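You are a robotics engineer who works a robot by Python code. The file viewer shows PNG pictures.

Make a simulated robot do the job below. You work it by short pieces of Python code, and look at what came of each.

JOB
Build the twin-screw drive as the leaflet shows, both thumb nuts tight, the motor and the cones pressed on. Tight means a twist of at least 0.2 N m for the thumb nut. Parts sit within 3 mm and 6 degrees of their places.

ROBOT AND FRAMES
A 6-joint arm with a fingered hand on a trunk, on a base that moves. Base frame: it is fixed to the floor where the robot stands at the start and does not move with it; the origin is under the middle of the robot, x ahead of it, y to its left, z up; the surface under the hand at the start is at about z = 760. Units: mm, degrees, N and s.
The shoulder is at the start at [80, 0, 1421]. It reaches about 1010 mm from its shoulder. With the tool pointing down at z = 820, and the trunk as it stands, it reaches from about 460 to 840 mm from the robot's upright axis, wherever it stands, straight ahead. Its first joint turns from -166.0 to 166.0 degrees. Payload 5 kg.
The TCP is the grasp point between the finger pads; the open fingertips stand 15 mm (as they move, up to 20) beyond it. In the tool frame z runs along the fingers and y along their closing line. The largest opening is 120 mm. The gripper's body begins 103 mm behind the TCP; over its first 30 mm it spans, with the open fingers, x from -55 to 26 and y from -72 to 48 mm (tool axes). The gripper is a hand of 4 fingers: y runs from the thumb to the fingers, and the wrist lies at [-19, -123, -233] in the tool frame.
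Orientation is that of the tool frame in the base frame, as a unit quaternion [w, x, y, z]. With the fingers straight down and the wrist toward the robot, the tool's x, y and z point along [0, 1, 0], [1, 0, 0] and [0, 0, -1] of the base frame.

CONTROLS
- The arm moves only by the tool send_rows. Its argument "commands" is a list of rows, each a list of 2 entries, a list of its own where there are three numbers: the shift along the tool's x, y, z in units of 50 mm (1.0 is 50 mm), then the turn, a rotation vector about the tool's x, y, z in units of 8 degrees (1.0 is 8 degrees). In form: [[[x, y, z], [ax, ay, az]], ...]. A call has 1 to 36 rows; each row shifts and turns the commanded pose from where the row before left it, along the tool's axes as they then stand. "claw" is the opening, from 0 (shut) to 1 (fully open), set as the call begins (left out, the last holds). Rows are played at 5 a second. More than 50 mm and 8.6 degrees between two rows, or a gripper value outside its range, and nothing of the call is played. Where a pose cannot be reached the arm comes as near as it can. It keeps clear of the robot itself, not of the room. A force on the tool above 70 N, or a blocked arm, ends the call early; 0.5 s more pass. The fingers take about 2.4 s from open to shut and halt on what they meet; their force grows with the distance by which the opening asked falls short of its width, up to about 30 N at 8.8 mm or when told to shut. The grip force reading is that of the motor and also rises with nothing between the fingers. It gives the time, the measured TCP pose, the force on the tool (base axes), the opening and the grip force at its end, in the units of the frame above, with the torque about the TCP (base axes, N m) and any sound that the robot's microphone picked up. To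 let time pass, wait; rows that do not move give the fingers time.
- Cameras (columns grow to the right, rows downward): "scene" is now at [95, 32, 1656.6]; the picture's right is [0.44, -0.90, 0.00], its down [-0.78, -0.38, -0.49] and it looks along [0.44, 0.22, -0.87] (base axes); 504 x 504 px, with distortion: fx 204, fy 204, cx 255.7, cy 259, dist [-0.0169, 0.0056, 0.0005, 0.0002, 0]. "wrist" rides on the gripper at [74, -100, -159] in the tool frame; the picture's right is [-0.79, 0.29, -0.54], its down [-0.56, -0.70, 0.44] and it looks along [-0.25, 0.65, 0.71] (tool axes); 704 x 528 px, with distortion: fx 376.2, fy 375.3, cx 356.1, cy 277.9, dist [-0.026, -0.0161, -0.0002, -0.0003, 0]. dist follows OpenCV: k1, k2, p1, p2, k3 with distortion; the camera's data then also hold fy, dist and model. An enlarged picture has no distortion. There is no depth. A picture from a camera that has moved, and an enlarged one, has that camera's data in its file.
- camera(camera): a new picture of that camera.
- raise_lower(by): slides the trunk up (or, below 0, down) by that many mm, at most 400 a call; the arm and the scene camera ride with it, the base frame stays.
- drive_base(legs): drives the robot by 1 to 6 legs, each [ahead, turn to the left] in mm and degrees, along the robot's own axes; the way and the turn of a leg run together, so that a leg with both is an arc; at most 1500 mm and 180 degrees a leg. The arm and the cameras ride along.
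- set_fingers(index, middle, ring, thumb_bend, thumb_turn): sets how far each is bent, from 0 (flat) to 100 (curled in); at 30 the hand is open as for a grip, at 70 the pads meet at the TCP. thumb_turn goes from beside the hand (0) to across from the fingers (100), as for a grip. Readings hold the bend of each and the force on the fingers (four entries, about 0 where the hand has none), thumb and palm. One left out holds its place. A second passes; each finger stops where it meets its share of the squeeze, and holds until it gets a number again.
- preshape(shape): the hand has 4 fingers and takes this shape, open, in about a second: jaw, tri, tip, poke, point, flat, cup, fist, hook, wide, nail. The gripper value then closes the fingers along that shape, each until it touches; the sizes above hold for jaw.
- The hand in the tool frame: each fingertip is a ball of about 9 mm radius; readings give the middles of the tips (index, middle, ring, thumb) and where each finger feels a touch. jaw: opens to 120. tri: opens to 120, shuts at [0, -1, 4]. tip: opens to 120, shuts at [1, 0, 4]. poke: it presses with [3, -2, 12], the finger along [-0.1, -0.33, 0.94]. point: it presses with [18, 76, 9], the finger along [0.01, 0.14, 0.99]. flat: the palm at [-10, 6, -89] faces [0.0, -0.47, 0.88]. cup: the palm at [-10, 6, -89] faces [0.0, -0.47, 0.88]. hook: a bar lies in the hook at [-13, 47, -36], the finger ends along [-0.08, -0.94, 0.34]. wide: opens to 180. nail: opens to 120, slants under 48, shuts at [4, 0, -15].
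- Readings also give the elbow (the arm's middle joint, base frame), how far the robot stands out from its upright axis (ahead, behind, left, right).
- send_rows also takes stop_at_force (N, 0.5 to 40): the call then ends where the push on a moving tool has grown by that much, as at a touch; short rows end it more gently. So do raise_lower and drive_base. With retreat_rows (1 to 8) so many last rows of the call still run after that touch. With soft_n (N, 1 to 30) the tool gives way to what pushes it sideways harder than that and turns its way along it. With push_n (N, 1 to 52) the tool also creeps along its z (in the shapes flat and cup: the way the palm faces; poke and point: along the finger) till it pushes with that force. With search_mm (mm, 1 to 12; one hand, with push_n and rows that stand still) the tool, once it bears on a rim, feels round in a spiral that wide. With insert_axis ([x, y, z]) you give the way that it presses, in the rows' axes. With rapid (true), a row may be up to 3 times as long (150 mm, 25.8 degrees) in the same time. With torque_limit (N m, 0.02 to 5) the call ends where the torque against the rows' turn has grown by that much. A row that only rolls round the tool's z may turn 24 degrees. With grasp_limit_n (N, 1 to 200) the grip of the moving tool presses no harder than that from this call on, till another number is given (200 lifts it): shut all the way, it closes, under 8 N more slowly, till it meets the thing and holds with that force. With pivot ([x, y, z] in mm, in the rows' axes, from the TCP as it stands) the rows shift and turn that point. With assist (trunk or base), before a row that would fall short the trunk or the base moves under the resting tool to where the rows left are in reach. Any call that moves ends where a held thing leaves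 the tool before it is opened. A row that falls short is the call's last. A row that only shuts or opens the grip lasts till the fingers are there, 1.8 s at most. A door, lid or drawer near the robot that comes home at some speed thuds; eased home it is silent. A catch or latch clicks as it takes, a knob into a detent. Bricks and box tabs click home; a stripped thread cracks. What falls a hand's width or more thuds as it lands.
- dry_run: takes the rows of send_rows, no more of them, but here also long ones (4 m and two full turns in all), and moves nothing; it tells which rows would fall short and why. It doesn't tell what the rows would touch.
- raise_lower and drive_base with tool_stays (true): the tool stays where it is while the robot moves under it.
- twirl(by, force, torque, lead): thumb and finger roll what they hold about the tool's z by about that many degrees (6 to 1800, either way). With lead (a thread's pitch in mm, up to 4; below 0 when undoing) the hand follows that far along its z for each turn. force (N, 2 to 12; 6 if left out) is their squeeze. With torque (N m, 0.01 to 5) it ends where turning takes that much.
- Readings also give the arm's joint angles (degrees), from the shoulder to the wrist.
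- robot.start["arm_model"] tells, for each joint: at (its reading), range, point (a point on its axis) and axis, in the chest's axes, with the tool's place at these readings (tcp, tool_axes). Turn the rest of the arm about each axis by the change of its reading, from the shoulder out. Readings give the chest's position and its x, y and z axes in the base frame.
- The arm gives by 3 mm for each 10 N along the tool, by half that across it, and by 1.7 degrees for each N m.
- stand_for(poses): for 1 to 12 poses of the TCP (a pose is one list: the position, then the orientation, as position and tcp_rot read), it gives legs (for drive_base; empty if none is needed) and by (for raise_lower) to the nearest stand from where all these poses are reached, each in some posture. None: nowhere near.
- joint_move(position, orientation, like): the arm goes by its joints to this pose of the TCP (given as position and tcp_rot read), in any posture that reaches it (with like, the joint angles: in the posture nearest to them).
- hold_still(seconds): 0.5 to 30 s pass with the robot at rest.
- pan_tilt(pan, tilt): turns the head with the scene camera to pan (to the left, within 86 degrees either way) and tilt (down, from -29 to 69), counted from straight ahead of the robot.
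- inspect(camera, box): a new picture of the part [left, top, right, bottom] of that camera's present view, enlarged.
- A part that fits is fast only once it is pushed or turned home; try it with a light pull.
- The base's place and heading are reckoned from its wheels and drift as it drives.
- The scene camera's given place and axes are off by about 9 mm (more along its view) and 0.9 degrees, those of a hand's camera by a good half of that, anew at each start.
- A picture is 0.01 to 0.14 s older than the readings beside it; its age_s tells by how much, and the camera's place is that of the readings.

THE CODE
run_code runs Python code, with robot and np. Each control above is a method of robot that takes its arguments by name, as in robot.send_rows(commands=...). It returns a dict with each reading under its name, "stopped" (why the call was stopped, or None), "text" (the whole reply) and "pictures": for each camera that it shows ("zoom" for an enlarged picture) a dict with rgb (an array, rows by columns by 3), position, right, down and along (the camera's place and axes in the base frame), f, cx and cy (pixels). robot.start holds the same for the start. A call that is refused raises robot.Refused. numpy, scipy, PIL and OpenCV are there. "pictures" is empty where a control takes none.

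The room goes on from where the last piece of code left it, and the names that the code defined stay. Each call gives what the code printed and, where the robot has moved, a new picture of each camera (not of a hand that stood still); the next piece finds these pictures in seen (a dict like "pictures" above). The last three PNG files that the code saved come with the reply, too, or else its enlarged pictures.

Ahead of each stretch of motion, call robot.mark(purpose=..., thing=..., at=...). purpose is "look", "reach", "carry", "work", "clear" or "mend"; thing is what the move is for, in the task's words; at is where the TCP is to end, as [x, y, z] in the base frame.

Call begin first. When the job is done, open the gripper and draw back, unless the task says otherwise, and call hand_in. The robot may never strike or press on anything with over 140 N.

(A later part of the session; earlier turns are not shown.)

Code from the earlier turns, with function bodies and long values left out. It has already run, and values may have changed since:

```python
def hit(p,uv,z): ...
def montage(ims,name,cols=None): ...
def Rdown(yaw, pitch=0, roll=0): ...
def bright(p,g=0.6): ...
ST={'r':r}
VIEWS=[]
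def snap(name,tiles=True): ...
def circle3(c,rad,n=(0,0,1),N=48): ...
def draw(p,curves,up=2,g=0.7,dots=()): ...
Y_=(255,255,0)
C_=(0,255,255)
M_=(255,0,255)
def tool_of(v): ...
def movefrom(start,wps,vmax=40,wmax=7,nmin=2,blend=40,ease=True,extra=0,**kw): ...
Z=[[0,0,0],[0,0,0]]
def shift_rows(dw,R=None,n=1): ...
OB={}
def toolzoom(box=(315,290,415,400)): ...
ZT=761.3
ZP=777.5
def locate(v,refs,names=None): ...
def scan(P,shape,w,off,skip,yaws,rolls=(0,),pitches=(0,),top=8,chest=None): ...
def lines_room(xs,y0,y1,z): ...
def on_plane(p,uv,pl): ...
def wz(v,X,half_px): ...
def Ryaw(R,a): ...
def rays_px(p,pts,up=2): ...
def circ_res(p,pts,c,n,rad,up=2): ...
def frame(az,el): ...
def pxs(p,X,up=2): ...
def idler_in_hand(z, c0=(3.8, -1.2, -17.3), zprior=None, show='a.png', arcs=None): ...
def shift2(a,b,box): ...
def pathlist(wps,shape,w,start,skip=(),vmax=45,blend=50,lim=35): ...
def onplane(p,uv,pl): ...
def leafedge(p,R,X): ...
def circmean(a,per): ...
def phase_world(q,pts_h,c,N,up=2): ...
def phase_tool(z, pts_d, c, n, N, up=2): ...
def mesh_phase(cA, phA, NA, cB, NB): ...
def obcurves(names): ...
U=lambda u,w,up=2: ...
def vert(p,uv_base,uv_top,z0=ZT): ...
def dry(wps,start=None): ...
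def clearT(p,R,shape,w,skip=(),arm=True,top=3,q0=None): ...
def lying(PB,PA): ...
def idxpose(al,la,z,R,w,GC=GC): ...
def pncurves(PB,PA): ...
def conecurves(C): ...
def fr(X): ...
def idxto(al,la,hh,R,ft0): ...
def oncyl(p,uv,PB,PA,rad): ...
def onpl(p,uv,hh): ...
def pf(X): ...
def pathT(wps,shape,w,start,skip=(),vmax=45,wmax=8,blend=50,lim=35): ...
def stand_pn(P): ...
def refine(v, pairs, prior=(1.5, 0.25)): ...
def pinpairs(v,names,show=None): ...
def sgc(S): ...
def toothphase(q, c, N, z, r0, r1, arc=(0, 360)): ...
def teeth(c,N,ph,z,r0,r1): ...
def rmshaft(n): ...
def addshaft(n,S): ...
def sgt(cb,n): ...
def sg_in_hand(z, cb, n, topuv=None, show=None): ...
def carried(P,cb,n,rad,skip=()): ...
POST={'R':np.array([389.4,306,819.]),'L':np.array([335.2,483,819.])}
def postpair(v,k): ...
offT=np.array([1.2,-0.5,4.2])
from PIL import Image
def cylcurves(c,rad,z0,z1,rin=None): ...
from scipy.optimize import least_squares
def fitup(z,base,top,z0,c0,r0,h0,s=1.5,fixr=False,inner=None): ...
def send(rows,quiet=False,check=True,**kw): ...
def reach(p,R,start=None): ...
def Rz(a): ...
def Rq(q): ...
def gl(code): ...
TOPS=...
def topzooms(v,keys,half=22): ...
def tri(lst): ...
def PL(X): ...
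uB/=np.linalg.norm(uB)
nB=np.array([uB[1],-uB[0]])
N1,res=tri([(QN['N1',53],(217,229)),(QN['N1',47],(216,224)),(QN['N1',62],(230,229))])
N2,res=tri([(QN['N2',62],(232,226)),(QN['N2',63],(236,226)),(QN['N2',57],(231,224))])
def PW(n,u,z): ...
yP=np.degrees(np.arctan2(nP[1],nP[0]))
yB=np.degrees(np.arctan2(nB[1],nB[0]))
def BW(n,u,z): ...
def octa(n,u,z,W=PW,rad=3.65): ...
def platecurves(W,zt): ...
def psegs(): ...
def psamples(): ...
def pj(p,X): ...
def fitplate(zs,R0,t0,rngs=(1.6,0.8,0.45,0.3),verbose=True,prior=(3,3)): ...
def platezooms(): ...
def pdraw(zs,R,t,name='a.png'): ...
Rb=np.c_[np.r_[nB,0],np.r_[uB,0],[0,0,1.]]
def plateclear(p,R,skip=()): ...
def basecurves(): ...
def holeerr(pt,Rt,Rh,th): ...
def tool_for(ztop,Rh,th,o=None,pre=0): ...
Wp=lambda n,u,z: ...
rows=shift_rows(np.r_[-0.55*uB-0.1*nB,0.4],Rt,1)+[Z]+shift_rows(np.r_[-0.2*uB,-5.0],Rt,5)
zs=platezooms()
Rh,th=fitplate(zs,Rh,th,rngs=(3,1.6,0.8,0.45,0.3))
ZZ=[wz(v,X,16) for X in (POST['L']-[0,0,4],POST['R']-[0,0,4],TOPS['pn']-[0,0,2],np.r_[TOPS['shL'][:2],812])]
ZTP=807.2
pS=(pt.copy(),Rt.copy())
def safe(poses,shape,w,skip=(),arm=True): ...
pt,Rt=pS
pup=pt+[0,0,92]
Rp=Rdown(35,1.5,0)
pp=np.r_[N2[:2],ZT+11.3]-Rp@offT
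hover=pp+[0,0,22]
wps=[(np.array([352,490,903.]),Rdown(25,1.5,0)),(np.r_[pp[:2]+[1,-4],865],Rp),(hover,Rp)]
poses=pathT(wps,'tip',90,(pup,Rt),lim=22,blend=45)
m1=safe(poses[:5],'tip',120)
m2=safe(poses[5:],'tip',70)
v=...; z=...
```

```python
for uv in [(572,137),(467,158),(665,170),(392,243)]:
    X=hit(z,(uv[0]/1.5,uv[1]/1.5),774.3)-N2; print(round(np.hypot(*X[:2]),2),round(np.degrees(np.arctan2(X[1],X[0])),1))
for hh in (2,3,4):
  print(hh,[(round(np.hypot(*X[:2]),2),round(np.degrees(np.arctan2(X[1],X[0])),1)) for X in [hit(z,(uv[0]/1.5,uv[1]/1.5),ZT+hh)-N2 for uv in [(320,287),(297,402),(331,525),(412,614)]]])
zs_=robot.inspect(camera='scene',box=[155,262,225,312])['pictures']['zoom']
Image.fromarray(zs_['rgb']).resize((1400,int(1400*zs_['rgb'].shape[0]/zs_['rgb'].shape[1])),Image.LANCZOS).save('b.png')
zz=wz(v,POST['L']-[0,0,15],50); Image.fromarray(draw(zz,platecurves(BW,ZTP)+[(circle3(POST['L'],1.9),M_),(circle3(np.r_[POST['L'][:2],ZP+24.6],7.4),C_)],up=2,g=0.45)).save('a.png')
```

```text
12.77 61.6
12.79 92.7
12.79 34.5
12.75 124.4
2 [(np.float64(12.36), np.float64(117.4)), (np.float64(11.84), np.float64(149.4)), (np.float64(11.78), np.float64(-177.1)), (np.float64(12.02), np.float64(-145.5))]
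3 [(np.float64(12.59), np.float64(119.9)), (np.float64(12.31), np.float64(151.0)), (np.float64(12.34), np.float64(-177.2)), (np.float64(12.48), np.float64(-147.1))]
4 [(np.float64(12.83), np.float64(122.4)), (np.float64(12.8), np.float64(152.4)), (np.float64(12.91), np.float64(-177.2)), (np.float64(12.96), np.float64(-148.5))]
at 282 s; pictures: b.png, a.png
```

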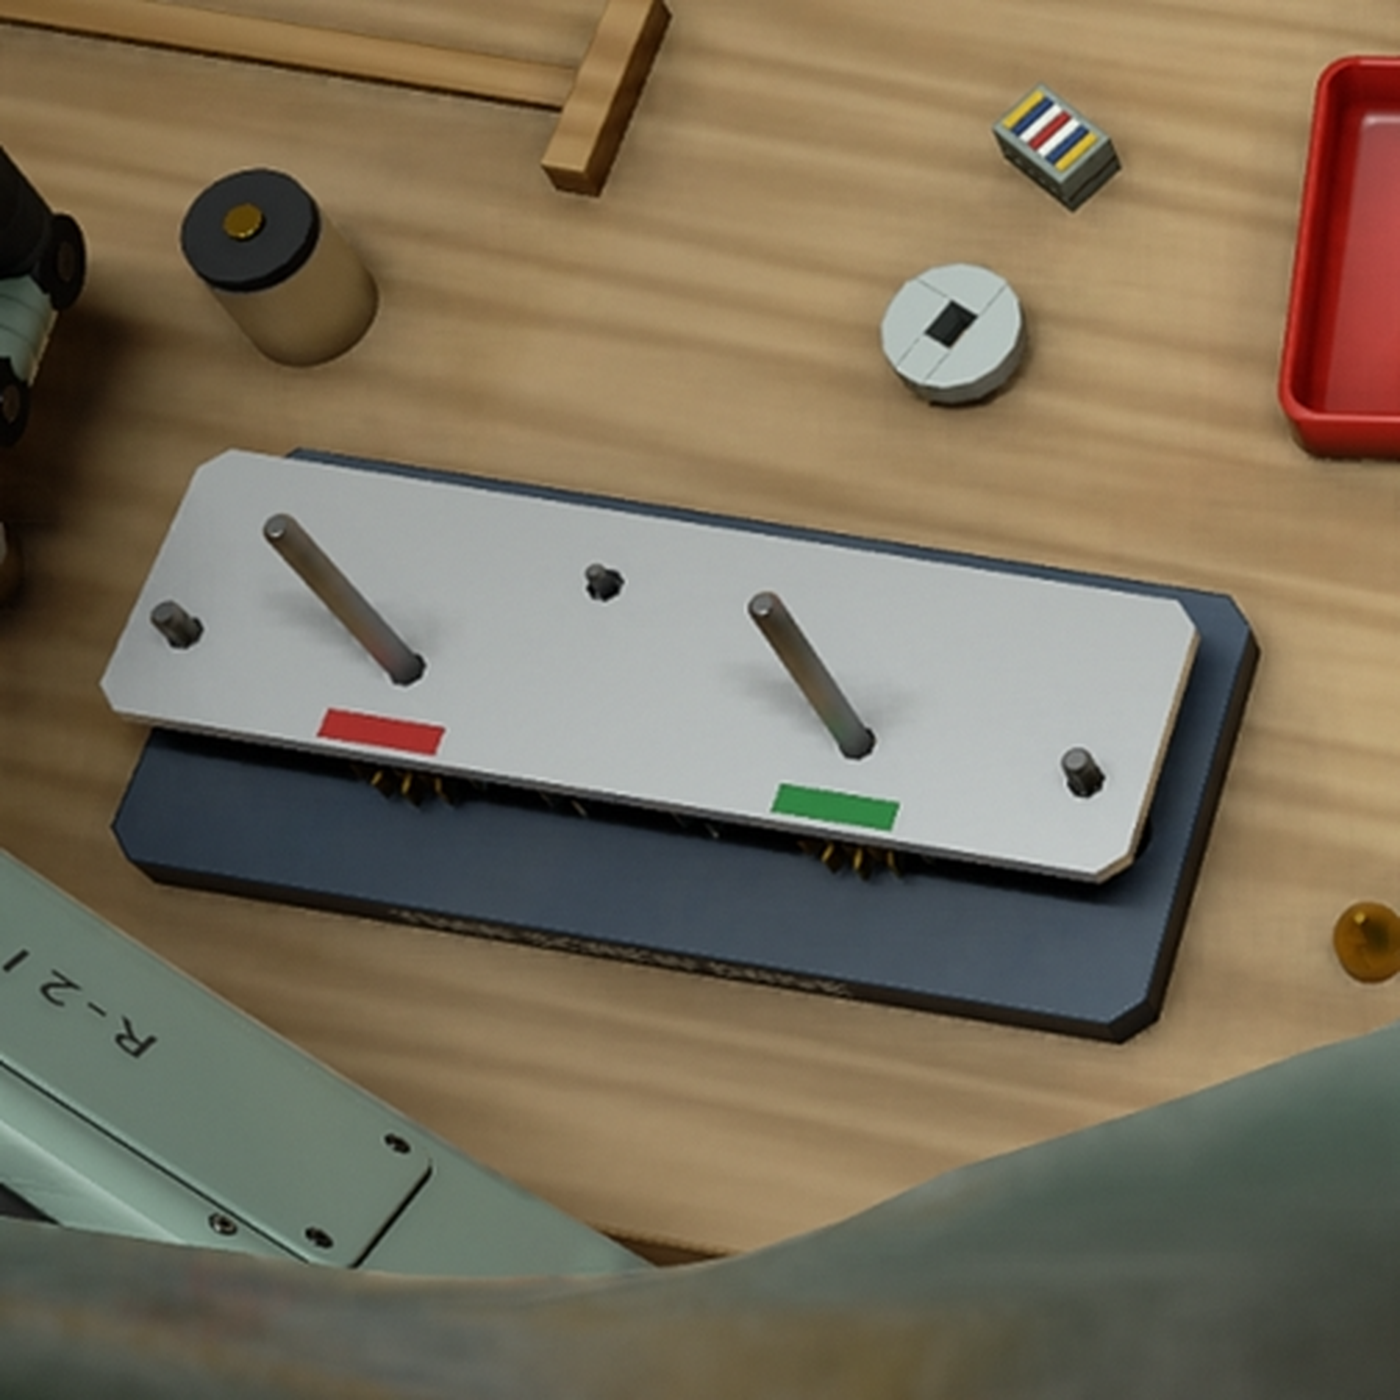

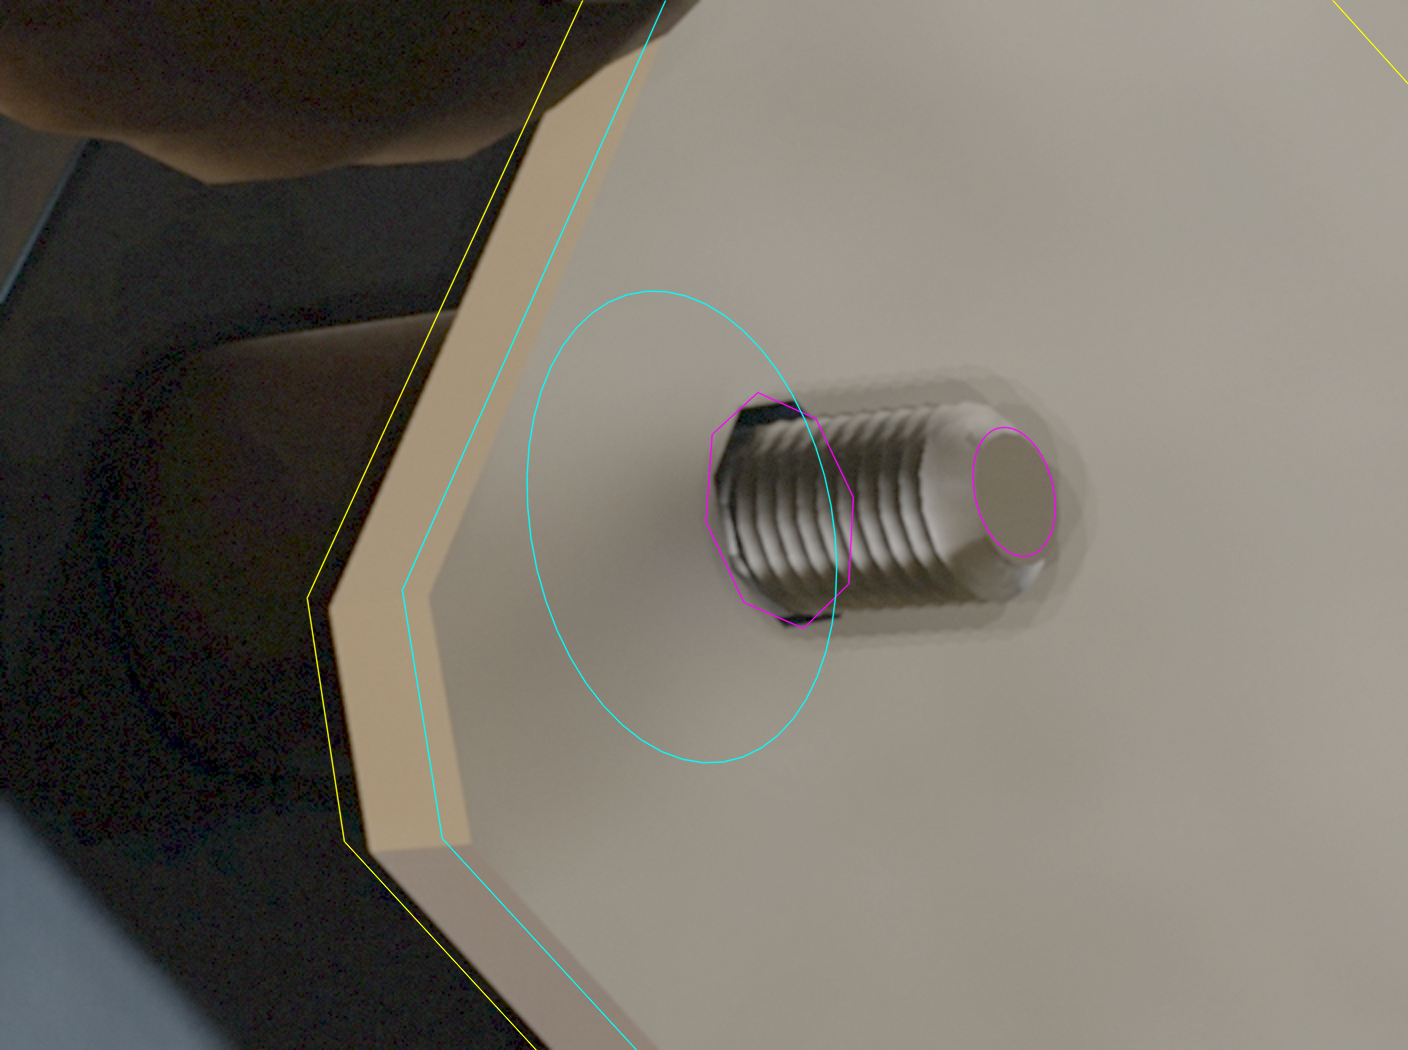

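```python
ZTP=807.7; OB['top']=('b',BW(11,0,0)[:2],yB,29,104,808.5,802.0)
pt,Rt=tool_of(v)
offW=np.array([1.0,-1.0,4.3])
Rp=Rdown(47.7,2.0,0); pp=np.r_[N2[:2],ZT+11.2]-Rp@offW
print(clearT(pp,Rp,'tip',33,skip=('nut2','table')))
r=movefrom((pt,Rt),[(pp+[0,0,9],Rp)],vmax=12,nmin=2)
r=send(shift_rows([0,0,-9],Rp,3),stop_at_force=3)
v=snap('n2_low'); locate(v,[6,7,9,13,20,24,27,62,63,69,len(VIEWS)-2]); pt,Rt=tool_of(v); print(pt,pp)
ft=np.array(r['fingertips']); print([(pt+Rt@f-np.r_[N2[:2],ZT]).round(1) for f in ft[[0,3]]])
z=wz(v,N2-[0,0,6],55)
a=draw(z,cylcurves(N2,12.8,ZT+4,774.3,3.5),up=1,g=0.55); Image.fromarray(a).resize((1056,788),Image.LANCZOS).save('a.png')
```

```text
([('top', 24.5, 49), ('motor', 25.3, 54), ('base', 31.5, 18)], 'q=[-84.  12. 101. -22. -80.  33.] err=0')
stopped: None | time=282.6 position=[334.6, 561.9, 786.1] ft_force=[0.1, -0.1, -0.7] moment=[0.01, -0.03, 0.0] grip_width=33.6 finger_force=0.0 finger forces=[0.0, 0.0, 0.0, 0.0, 0.1, 0.0] fingertips=[[1.1, 24.8, 5.1], [-11.5, -4.4, -55.9], [-33.5, -8.0, -64.6], [0.5, -27.9, 3.8]] joint angles=[-83.5, 12.6, 0.0, 101.3, -21.9, -81.2, 32.7] robot x, y, heading=[132.3, 2.4, -0.0] stands out=[296.0, 296.0, 610.0, 338.0]
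stopped: None | time=283.5 position=[334.4, 562.6, 776.9] ft_force=[-0.6, 0.3, 0.7] moment=[-0.01, 0.0, 0.0] grip_width=33.6 finger_force=0.1 finger forces=[0.1, 0.0, 0.0, 0.1, 0.2, 0.0] fingertips=[[1.1, 24.8, 5.1], [-11.5, -4.4, -55.9], [-33.5, -8.0, -64.6], [0.5, -27.9, 3.8]] joint angles=[-83.5, 12.2, 0.0, 100.3, -22.0, -79.9, 33.4] robot x, y, heading=[132.3, 2.4, -0.0] stands out=[296.0, 296.0, 610.0, 338.0]
reg n 35 inl 33 med 0.08 [-0.81 -2.3  -0.44  0.11  0.16 -0.27]
[333.6  560.12 777.33] [333.34 559.54 776.83]
[array([17.5, 19.8, 11.9]), array([-17.4, -19.7,  11.2])]
at 284 s; pictures: scene, wrist, a.png
```

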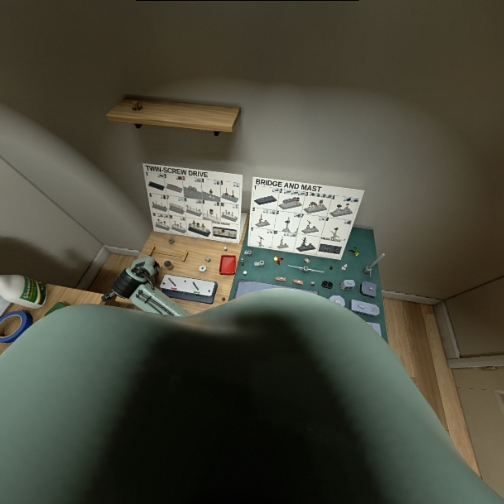

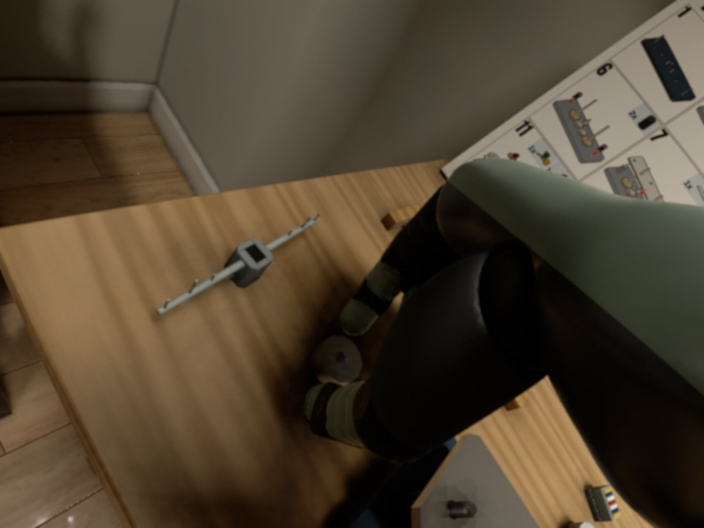

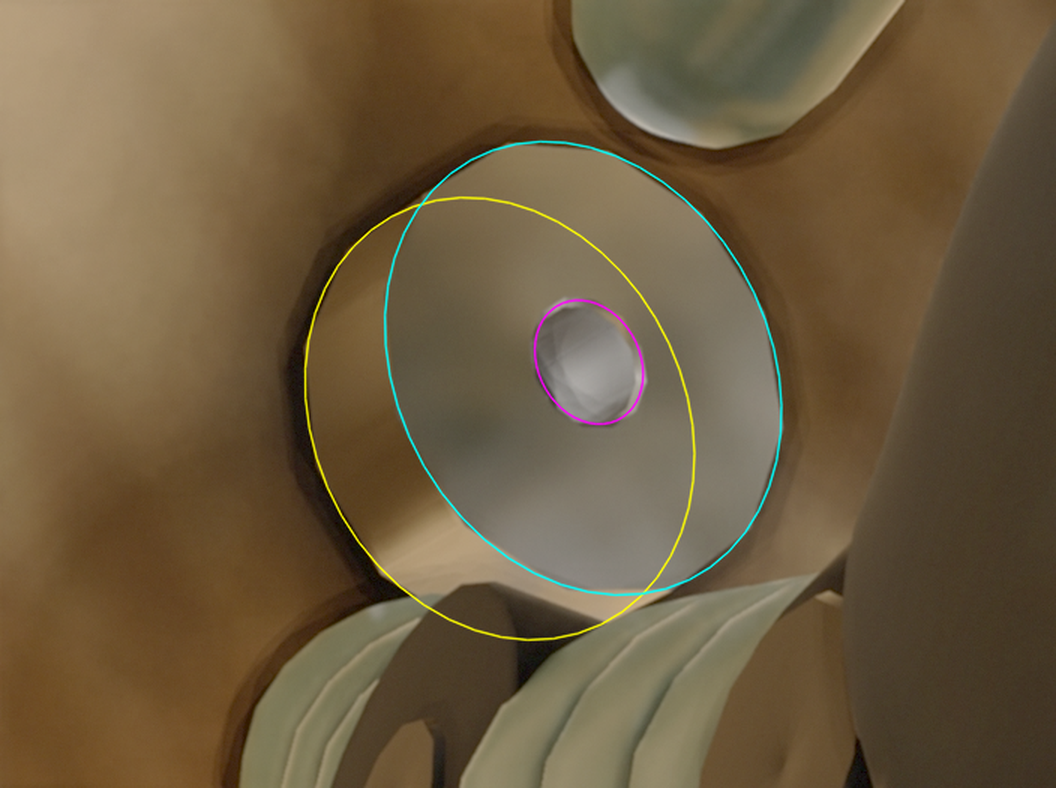

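```python
r=send(shift_rows([0,0,-1.2],Rt,1))
r=send([Z]*4,claw=0,grasp_limit_n=8)
print(r.get('touch'))
p1=pt+[0,0,-1.2]
NB=(295,305,395,395)
z0=toolzoom(NB)
c_top=Rt.T@(np.r_[N2[:2],774.3]-p1); ax0=Rt.T@np.array([0,0,1.])
def nutcurves(c,ax): return [(circle3(c,12.8,ax),C_),(circle3(c-9*ax,12.8,ax),Y_),(circle3(c,3.55,ax),M_)]
if 18<r['grip_width']<26:
    robot.mark(purpose='carry',thing='thumb nut',at=[float(POST['R'][0]),float(POST['R'][1]),831.])
    r=send(shift_rows([0,0,5],Rt,1)+shift_rows([0,0,18],Rt,2))
    print(r.get('touch'))
    z1=toolzoom(NB)
    Image.fromarray(draw(z0,nutcurves(c_top,ax0),up=2,g=0.5)).save('a.png')
    Image.fromarray(draw(z1,nutcurves(c_top,ax0),up=2,g=0.5)).save('b.png'); print(c_top,ax0)
```

```text
stopped: None | time=283.8 position=[334.3, 562.8, 776.7] ft_force=[-0.4, 0.3, 2.8] moment=[-0.08, 0.05, 0.02] grip_width=33.6 finger_force=0.1 finger forces=[0.1, 0.0, 0.0, 0.0, 3.1, 0.0] fingertips=[[1.1, 24.8, 5.1], [-11.5, -4.4, -55.9], [-33.5, -8.0, -64.6], [0.5, -27.9, 3.8]] joint angles=[-83.5, 12.2, 0.0, 100.2, -22.0, -79.8, 33.5] robot x, y, heading=[132.3, 2.4, -0.0] stands out=[296.0, 296.0, 610.0, 338.0]
stopped: None | time=285.9 position=[332.9, 561.1, 776.3] ft_force=[0.7, -0.5, 1.5] moment=[0.01, 0.04, 0.0] grip_width=21.9 finger_force=7.7 finger forces=[7.2, 0.0, 0.0, 0.1, 8.9, 0.0] fingertips=[[0.6, 19.3, 4.9], [-10.6, -2.9, -69.0], [-33.1, -6.5, -77.1], [0.0, -19.9, 3.1]] joint angles=[-83.5, 12.2, 0.0, 100.1, -21.9, -79.8, 33.5] robot x, y, heading=[132.3, 2.4, -0.0] stands out=[296.0, 296.0, 609.0, 338.0]
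[[1.5, 12.6, 4.6], None, None, [0.9, -14.7, 5.6]]
stopped: None | time=287.0 position=[333.1, 561.5, 798.4] ft_force=[0.3, 0.6, -0.2] moment=[0.0, -0.04, 0.01] grip_width=21.9 finger_force=7.6 finger forces=[7.4, 0.0, 0.0, 0.0, 7.3, 0.1] fingertips=[[0.6, 19.3, 4.9], [-10.7, -2.7, -69.5], [-33.9, -5.9, -78.4], [0.0, -19.9, 3.1]] joint angles=[-83.5, 13.1, 0.0, 102.8, -21.8, -83.1, 32.2] robot x, y, heading=[132.3, 2.4, -0.0] stands out=[296.0, 296.0, 609.0, 338.0]
[[1.0, 11.4, 4.5], None, None, [-1.2, -13.7, 2.1]]
[ 0.81 -1.52  1.78] [-0.    0.04 -1.  ]
at 287 s; pictures: scene, wrist, a.png, b.png
```

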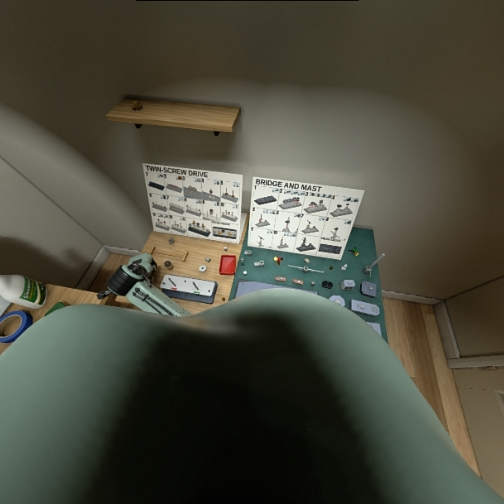

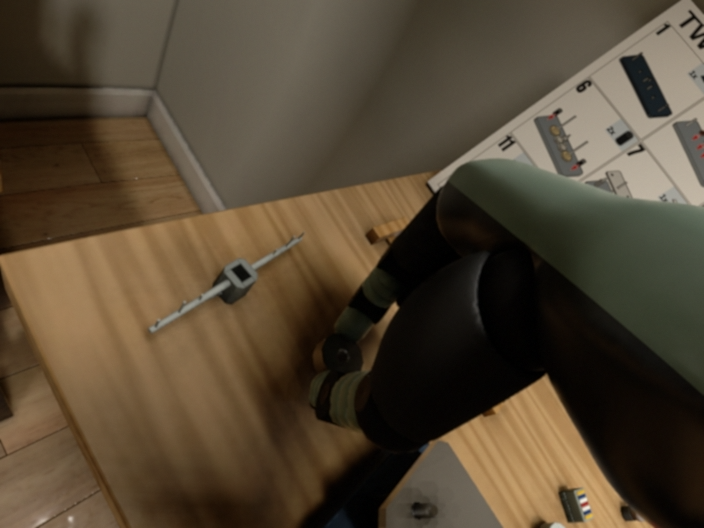

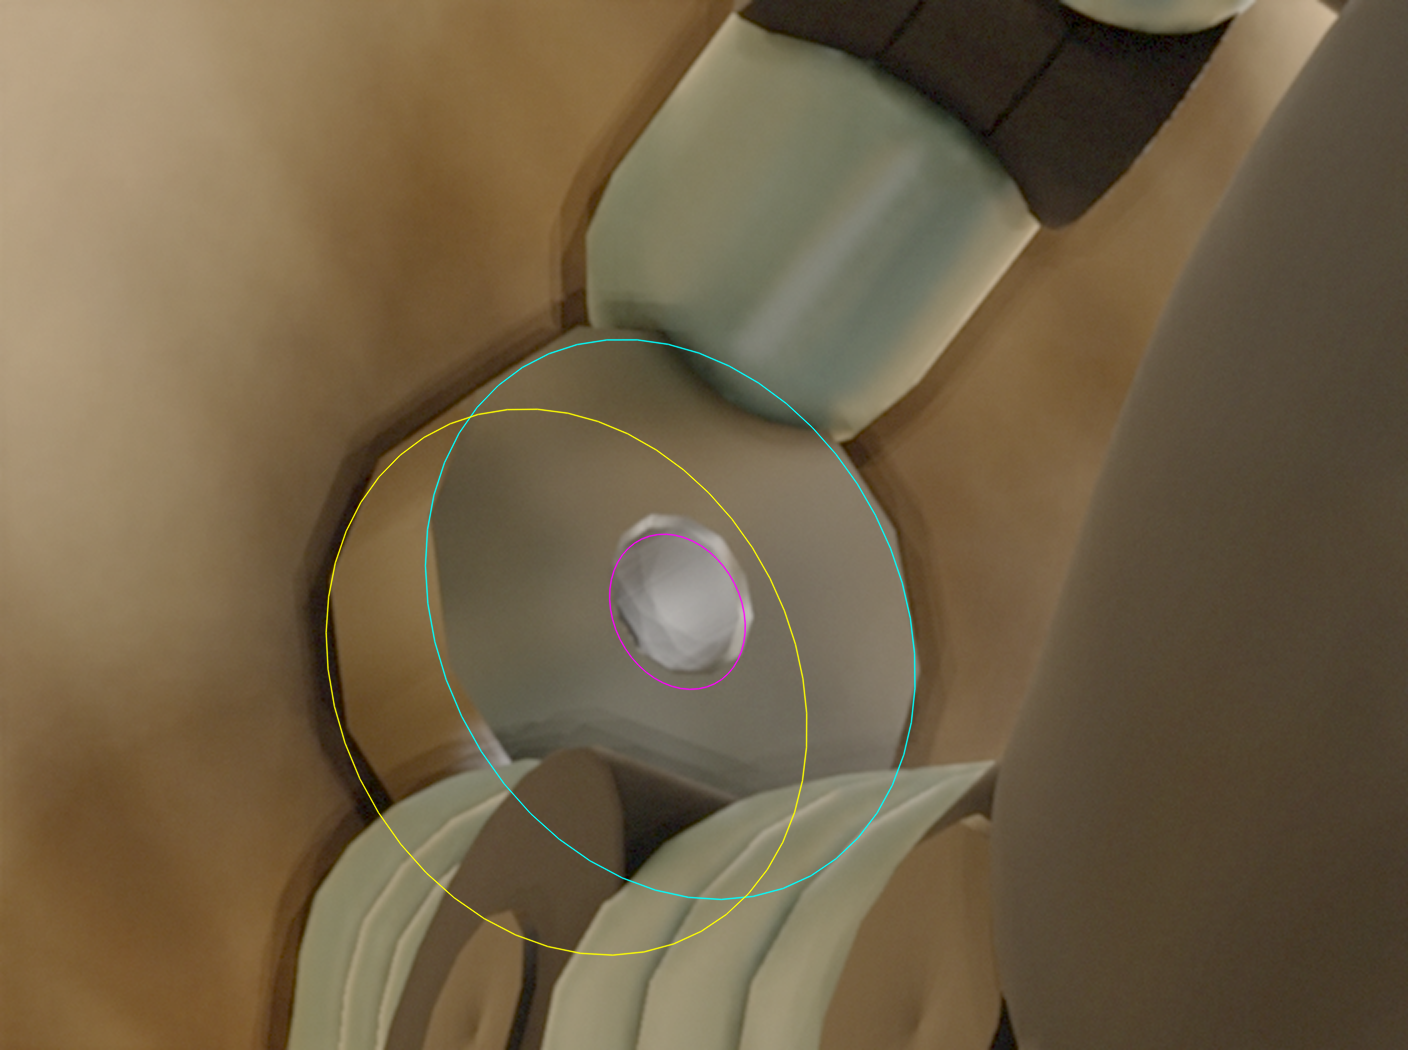

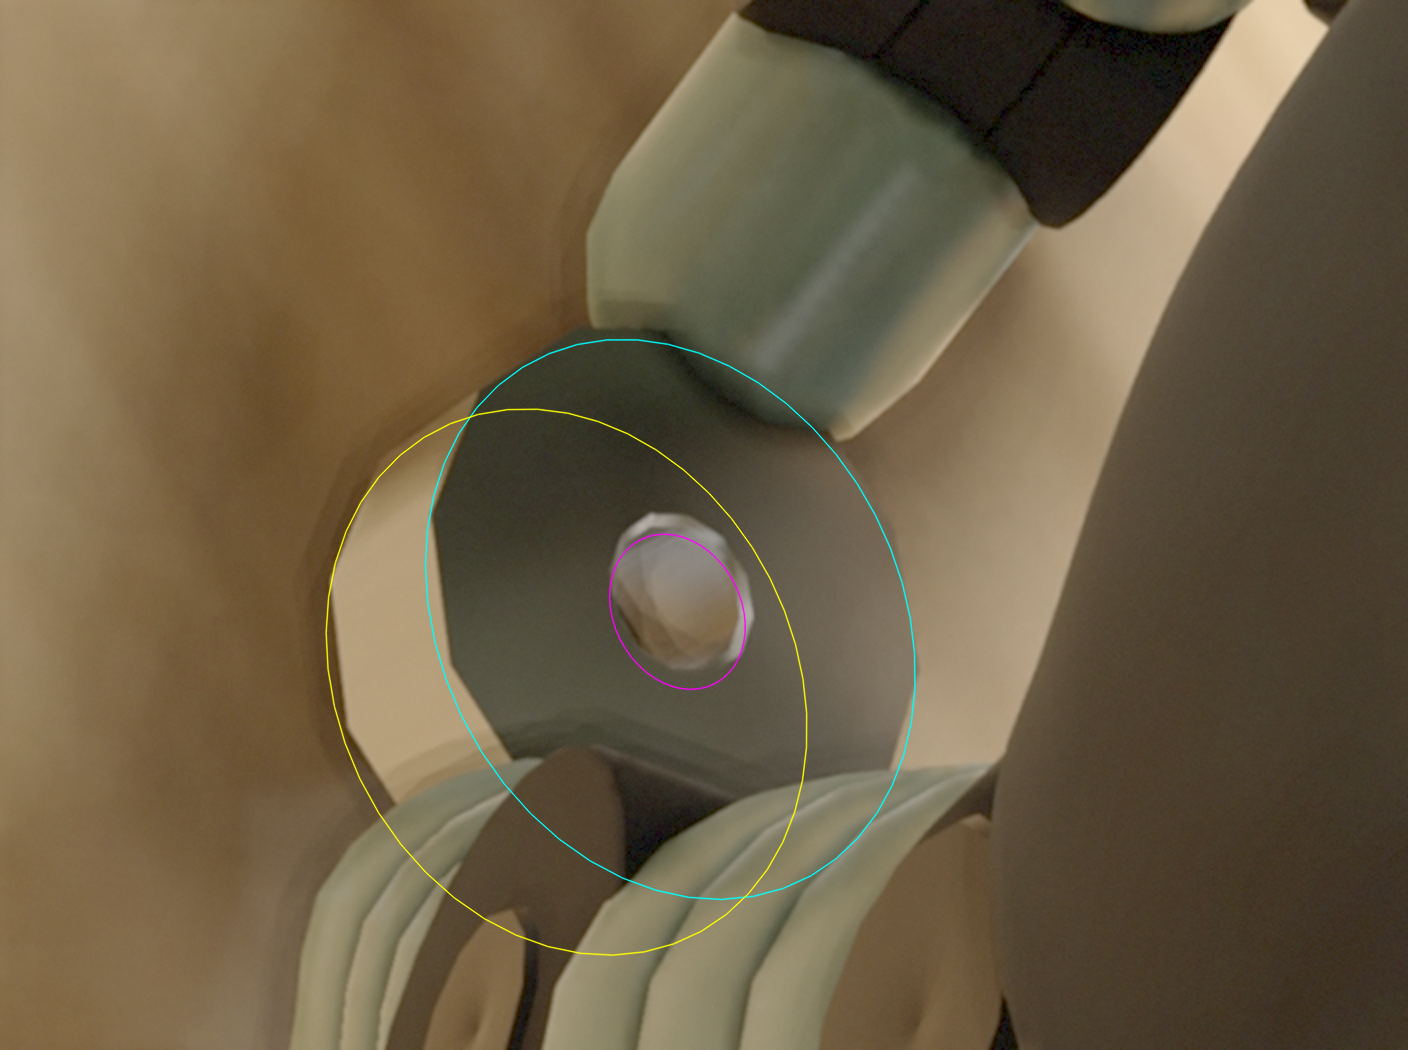

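```python
def hitplane(p,uv,c,n):
    o=np.array(p['position'],float); dd=np.array(p['along'])+np.array(p['right'])*(uv[0]-p['cx'])/p['f']+np.array(p['down'])*(uv[1]-p['cy'])/p['f']
    return o+dd*((c-o)@n)/(dd@n)
cN=hitplane(z1,U(682,592),c_top-0.4*ax0,ax0); print(cN)
axN=ax0.copy(); cbN=cN-13*axN
Rpl=Rz(-17.7)@Rt
pq=POST['R']+[0,0,2.5]-Rpl@cbN
st=(p1+[0,0,23],Rt)
wps=[(np.array([345,555,845.]),Rt),(np.array([425,470,868.]),Rz(-8)@Rt),(np.array([445,370,868.]),Rz(-14)@Rt),(np.r_[pq[:2]+[8,-2],858],Rpl),(pq+[0,0,6],Rpl),(pq,Rpl)]
poses=pathT(wps,'tip',22,st,skip=('nut2',),lim=22,blend=35,vmax=40)
cl=carried(poses,cbN,axN,13,skip=('nut2',)); print(cl)
m=safe(poses,'tip',22,skip=('nut2','postR','top')); print(m)
if m[1]>12 and min(c_[0] for c_ in cl[1:-2])>12:
    r=movefrom(st,wps,vmax=40,wmax=8,blend=35)
    v=snap('n2_over'); locate(v,[6,7,9,13,20,24,27,65,66]); pt,Rt=tool_of(v); print(pt,pq)
    cb=pt+Rt@cbN; ax=Rt@axN; print(cb-POST['R'],ax)
    z=wz(v,POST['R']+[0,0,5],55)
    a=draw(z,nutcurves(pt+Rt@cN,ax)+[(circle3(POST['R'],1.9),M_)]+platecurves(BW,ZTP),up=2,g=0.5); Image.fromarray(a).save('a.png')
```

```text
[ 0.73 -0.33  2.22]
8 [439. 376. 867.] [('shR', 20.4, 19), ('top', 45.1, 15)] q=[-65.  -0. 133. -19. -97.  23.] err=0
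9 [426. 345. 864.] [('shR', 18.5, 18), ('postR', 41.0, 15)] q=[-66.  -5. 137. -21. -98.  24.] err=0
11 [392. 307. 847.] [('postR', 19.6, 15), ('top', 24.6, 15)] q=[-71. -13. 141. -25. -96.  31.] err=0
12 [389. 308. 836.] [('postR', 12.1, 15), ('top', 13.1, 15)] q=[-71. -14. 140. -25. -94.  32.] err=0
rows 12 max dq 5.0
[(42.8, 'yard1h'), (46.5, 'top'), (40.9, 'top'), (30.2, 'top'), (35.4, 'top'), (46.1, 'top'), (51.0, 'top'), (49.6, 'top'), (45.8, 'top'), (34.6, 'shR'), (26.3, 'postR'), (15.7, 'postR'), (10.2, 'postR')]
('shR', 18.5, 18)
stopped: None | time=289.7 position=[388.3, 308.0, 834.6] ft_force=[0.8, 0.3, -0.2] moment=[-0.01, -0.01, 0.0] grip_width=21.9 finger_force=8.1 finger forces=[7.3, 0.0, 0.1, 0.1, 7.3, 0.0] fingertips=[[0.6, 19.3, 4.9], [-10.7, -2.7, -69.5], [-33.9, -5.9, -78.4], [0.0, -19.9, 3.1]] joint angles=[-71.2, -14.1, 0.0, 139.7, -24.5, -93.9, 32.5] robot x, y, heading=[132.4, 2.4, -0.0] stands out=[321.0, 296.0, 353.0, 338.0]
reg n 184 inl 184 med 0.02 [-0.04 -0.8  -0.86  0.17 -0.01 -0.01]
[389.   307.32 833.99] [389.33 307.8  835.73]
[-0.35 -0.44  0.76] [ 0. -0.  1.]
at 290 s; pictures: scene, wrist, a.png
```

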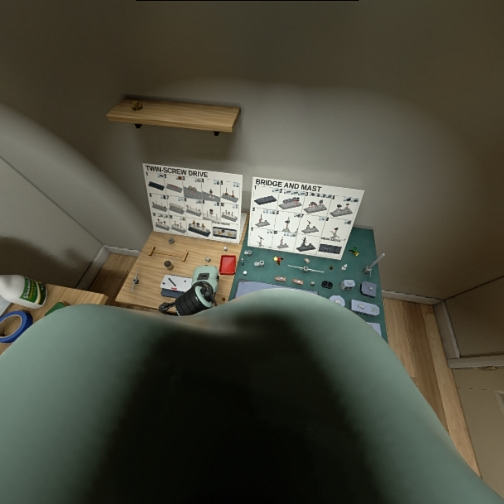

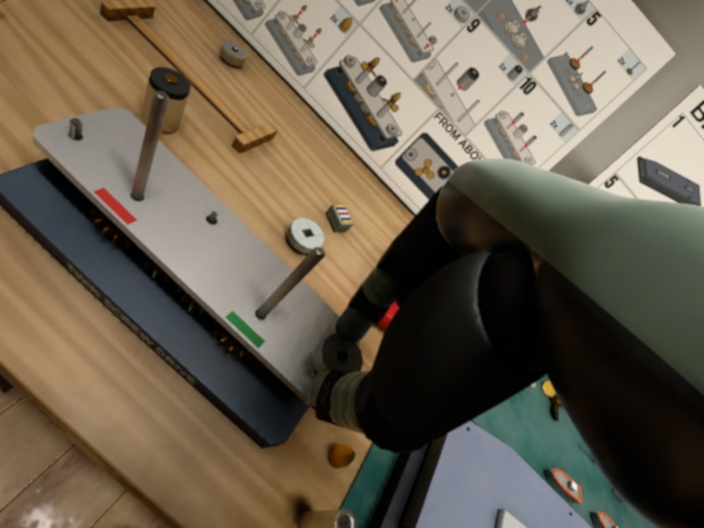

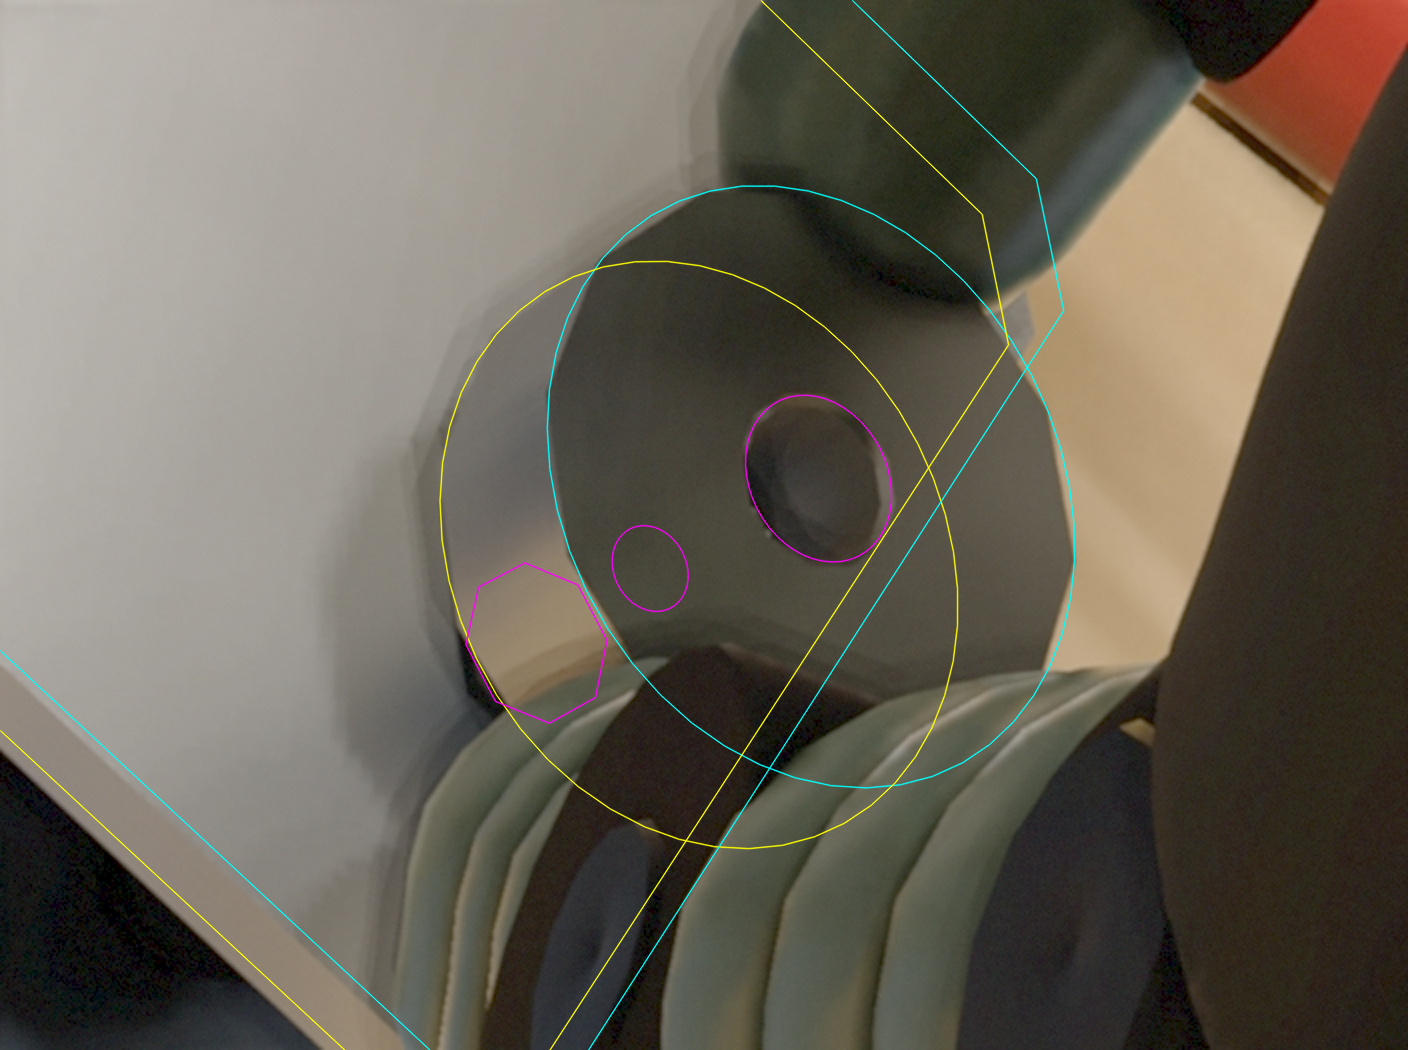

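```python
TOPS['postL']=POST['L'].copy(); TOPS['postR']=POST['R'].copy()
ZB,ims=topzooms(v,['shR','shL','pn','postL']); montage(ims,'b.png',cols=2)
zs=[wz(v,BW(n,u,ZTP),60) for n,u in ((10,85),(10,30),(10,-30),(0,-75))]
Rw2,tw2=fitplate(zs,Rb,BW(0,0,ZTP),rngs=(2,1.2,0.6,0.3)); print(tw2-BW(0,0,0),np.degrees(Rw2[2,:2]))
```

```text
plate fit n 303 med 0.024 {np.str_('shR'): (32, 0.09), np.str_('b'): (54, 0.03), np.str_('shL'): (16, 0.16), np.str_('postR'): (8, 0.04), np.str_('postL'): (21, 0.17), np.str_('o'): (152, 0.02), np.str_('pn'): (20, 0.09)} d rot [-0.53  1.72 -0.19] d t [ 0.48 -0.35 -1.66]
[  0.48  -0.35 806.04] [-1.8  -0.01]
at 290 s; pictures: b.png
```

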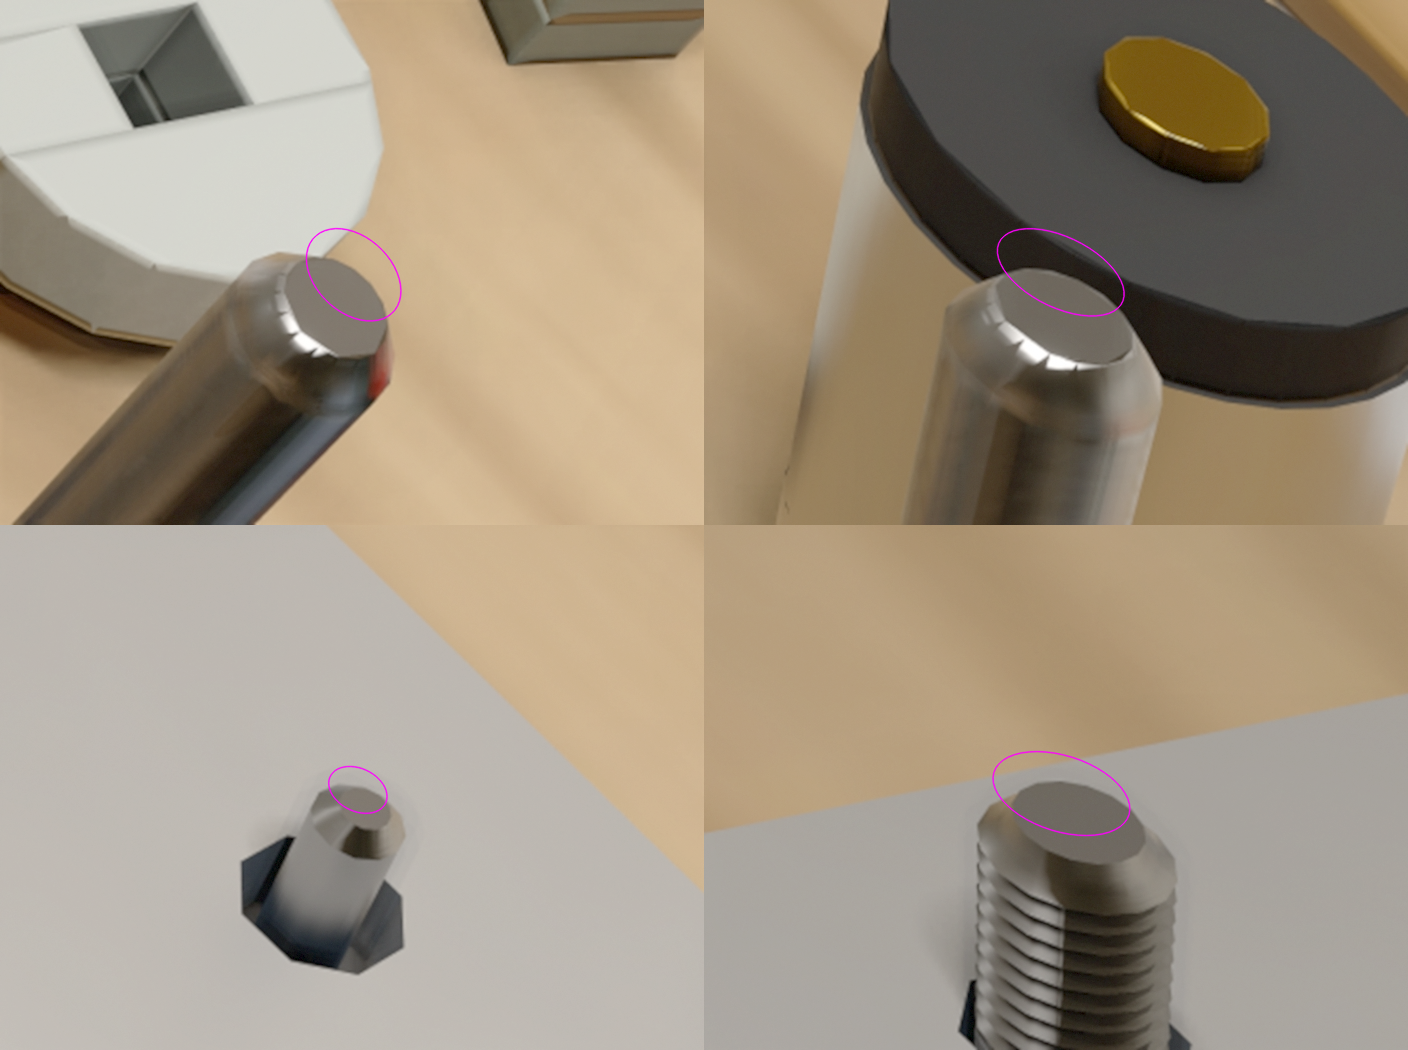

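```python
def viewshift(feats):
    def fun(x): return np.concatenate([(pj(z,(X+x)[None])[0][0]-np.array(uv))/(z['f']/pj(z,X[None])[1][0])*w_ for z,uv,X,w_ in feats]+[0.05*x])
    o=least_squares(fun,np.zeros(3)); print('shift',o.x.round(2),'res',o.fun[:-3].round(2)); return o.x
sh=viewshift([(ZB['shR'],(336,306),TOPS['shR'],0.6),(ZB['shL'],(360,319),TOPS['shL'],0.6),(ZB['pn'],(366,286),TOPS['pn'],1),(ZB['postL'],(375,297),TOPS['postL']+np.r_[-0.3*uB,0],1)])
e=POST['R']+0.5*(sh+np.array([0.4,-0.35,-1.0]))-cb; print(e)
rows=shift_rows([e[0],e[1],-0.3],Rt,1)+shift_rows([0,0,-7],Rt,7)
r=send(rows,stop_at_force=2.5)
print(r.get('touch'))
v=snap('n2_on'); locate(v,[6,7,9,13,20,24,27,65,66,len(VIEWS)-2]); pt2,Rt2=tool_of(v); print(pt2,pt2-pt)
z1=toolzoom(NB); Image.fromarray(draw(z1,nutcurves(cN,axN),up=2,g=0.5)).save('a.png')
```

```text
shift [ 0.22 -0.42 -0.97] res [ 0.27 -0.13  0.09 -0.17 -0.23 -0.05  0.02  0.22]
[ 0.67  0.06 -1.75]
stopped: None | time=291.7 position=[391.0, 308.4, 827.6] ft_force=[0.7, 0.3, 0.3] moment=[0.02, 0.0, -0.01] grip_width=21.9 finger_force=7.8 finger forces=[7.4, 0.1, 0.0, 0.0, 7.4, 0.0] fingertips=[[0.6, 19.3, 4.9], [-10.7, -2.7, -69.5], [-33.9, -5.9, -78.4], [0.0, -19.9, 3.1]] joint angles=[-70.9, -14.6, 0.0, 138.8, -24.3, -92.6, 32.8] robot x, y, heading=[132.3, 2.4, -0.0] stands out=[323.0, 296.0, 353.0, 338.0]
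[[0.9, 12.0, 4.4], None, None, [-0.3, -13.2, 3.3]]
reg n 273 inl 273 med 0.01 [-0.94 -0.29 -0.34  0.13 -0.05  0.05]
[390.14 307.8  827.14] [ 1.14  0.48 -6.85]
at 292 s; pictures: scene, wrist, a.png
```

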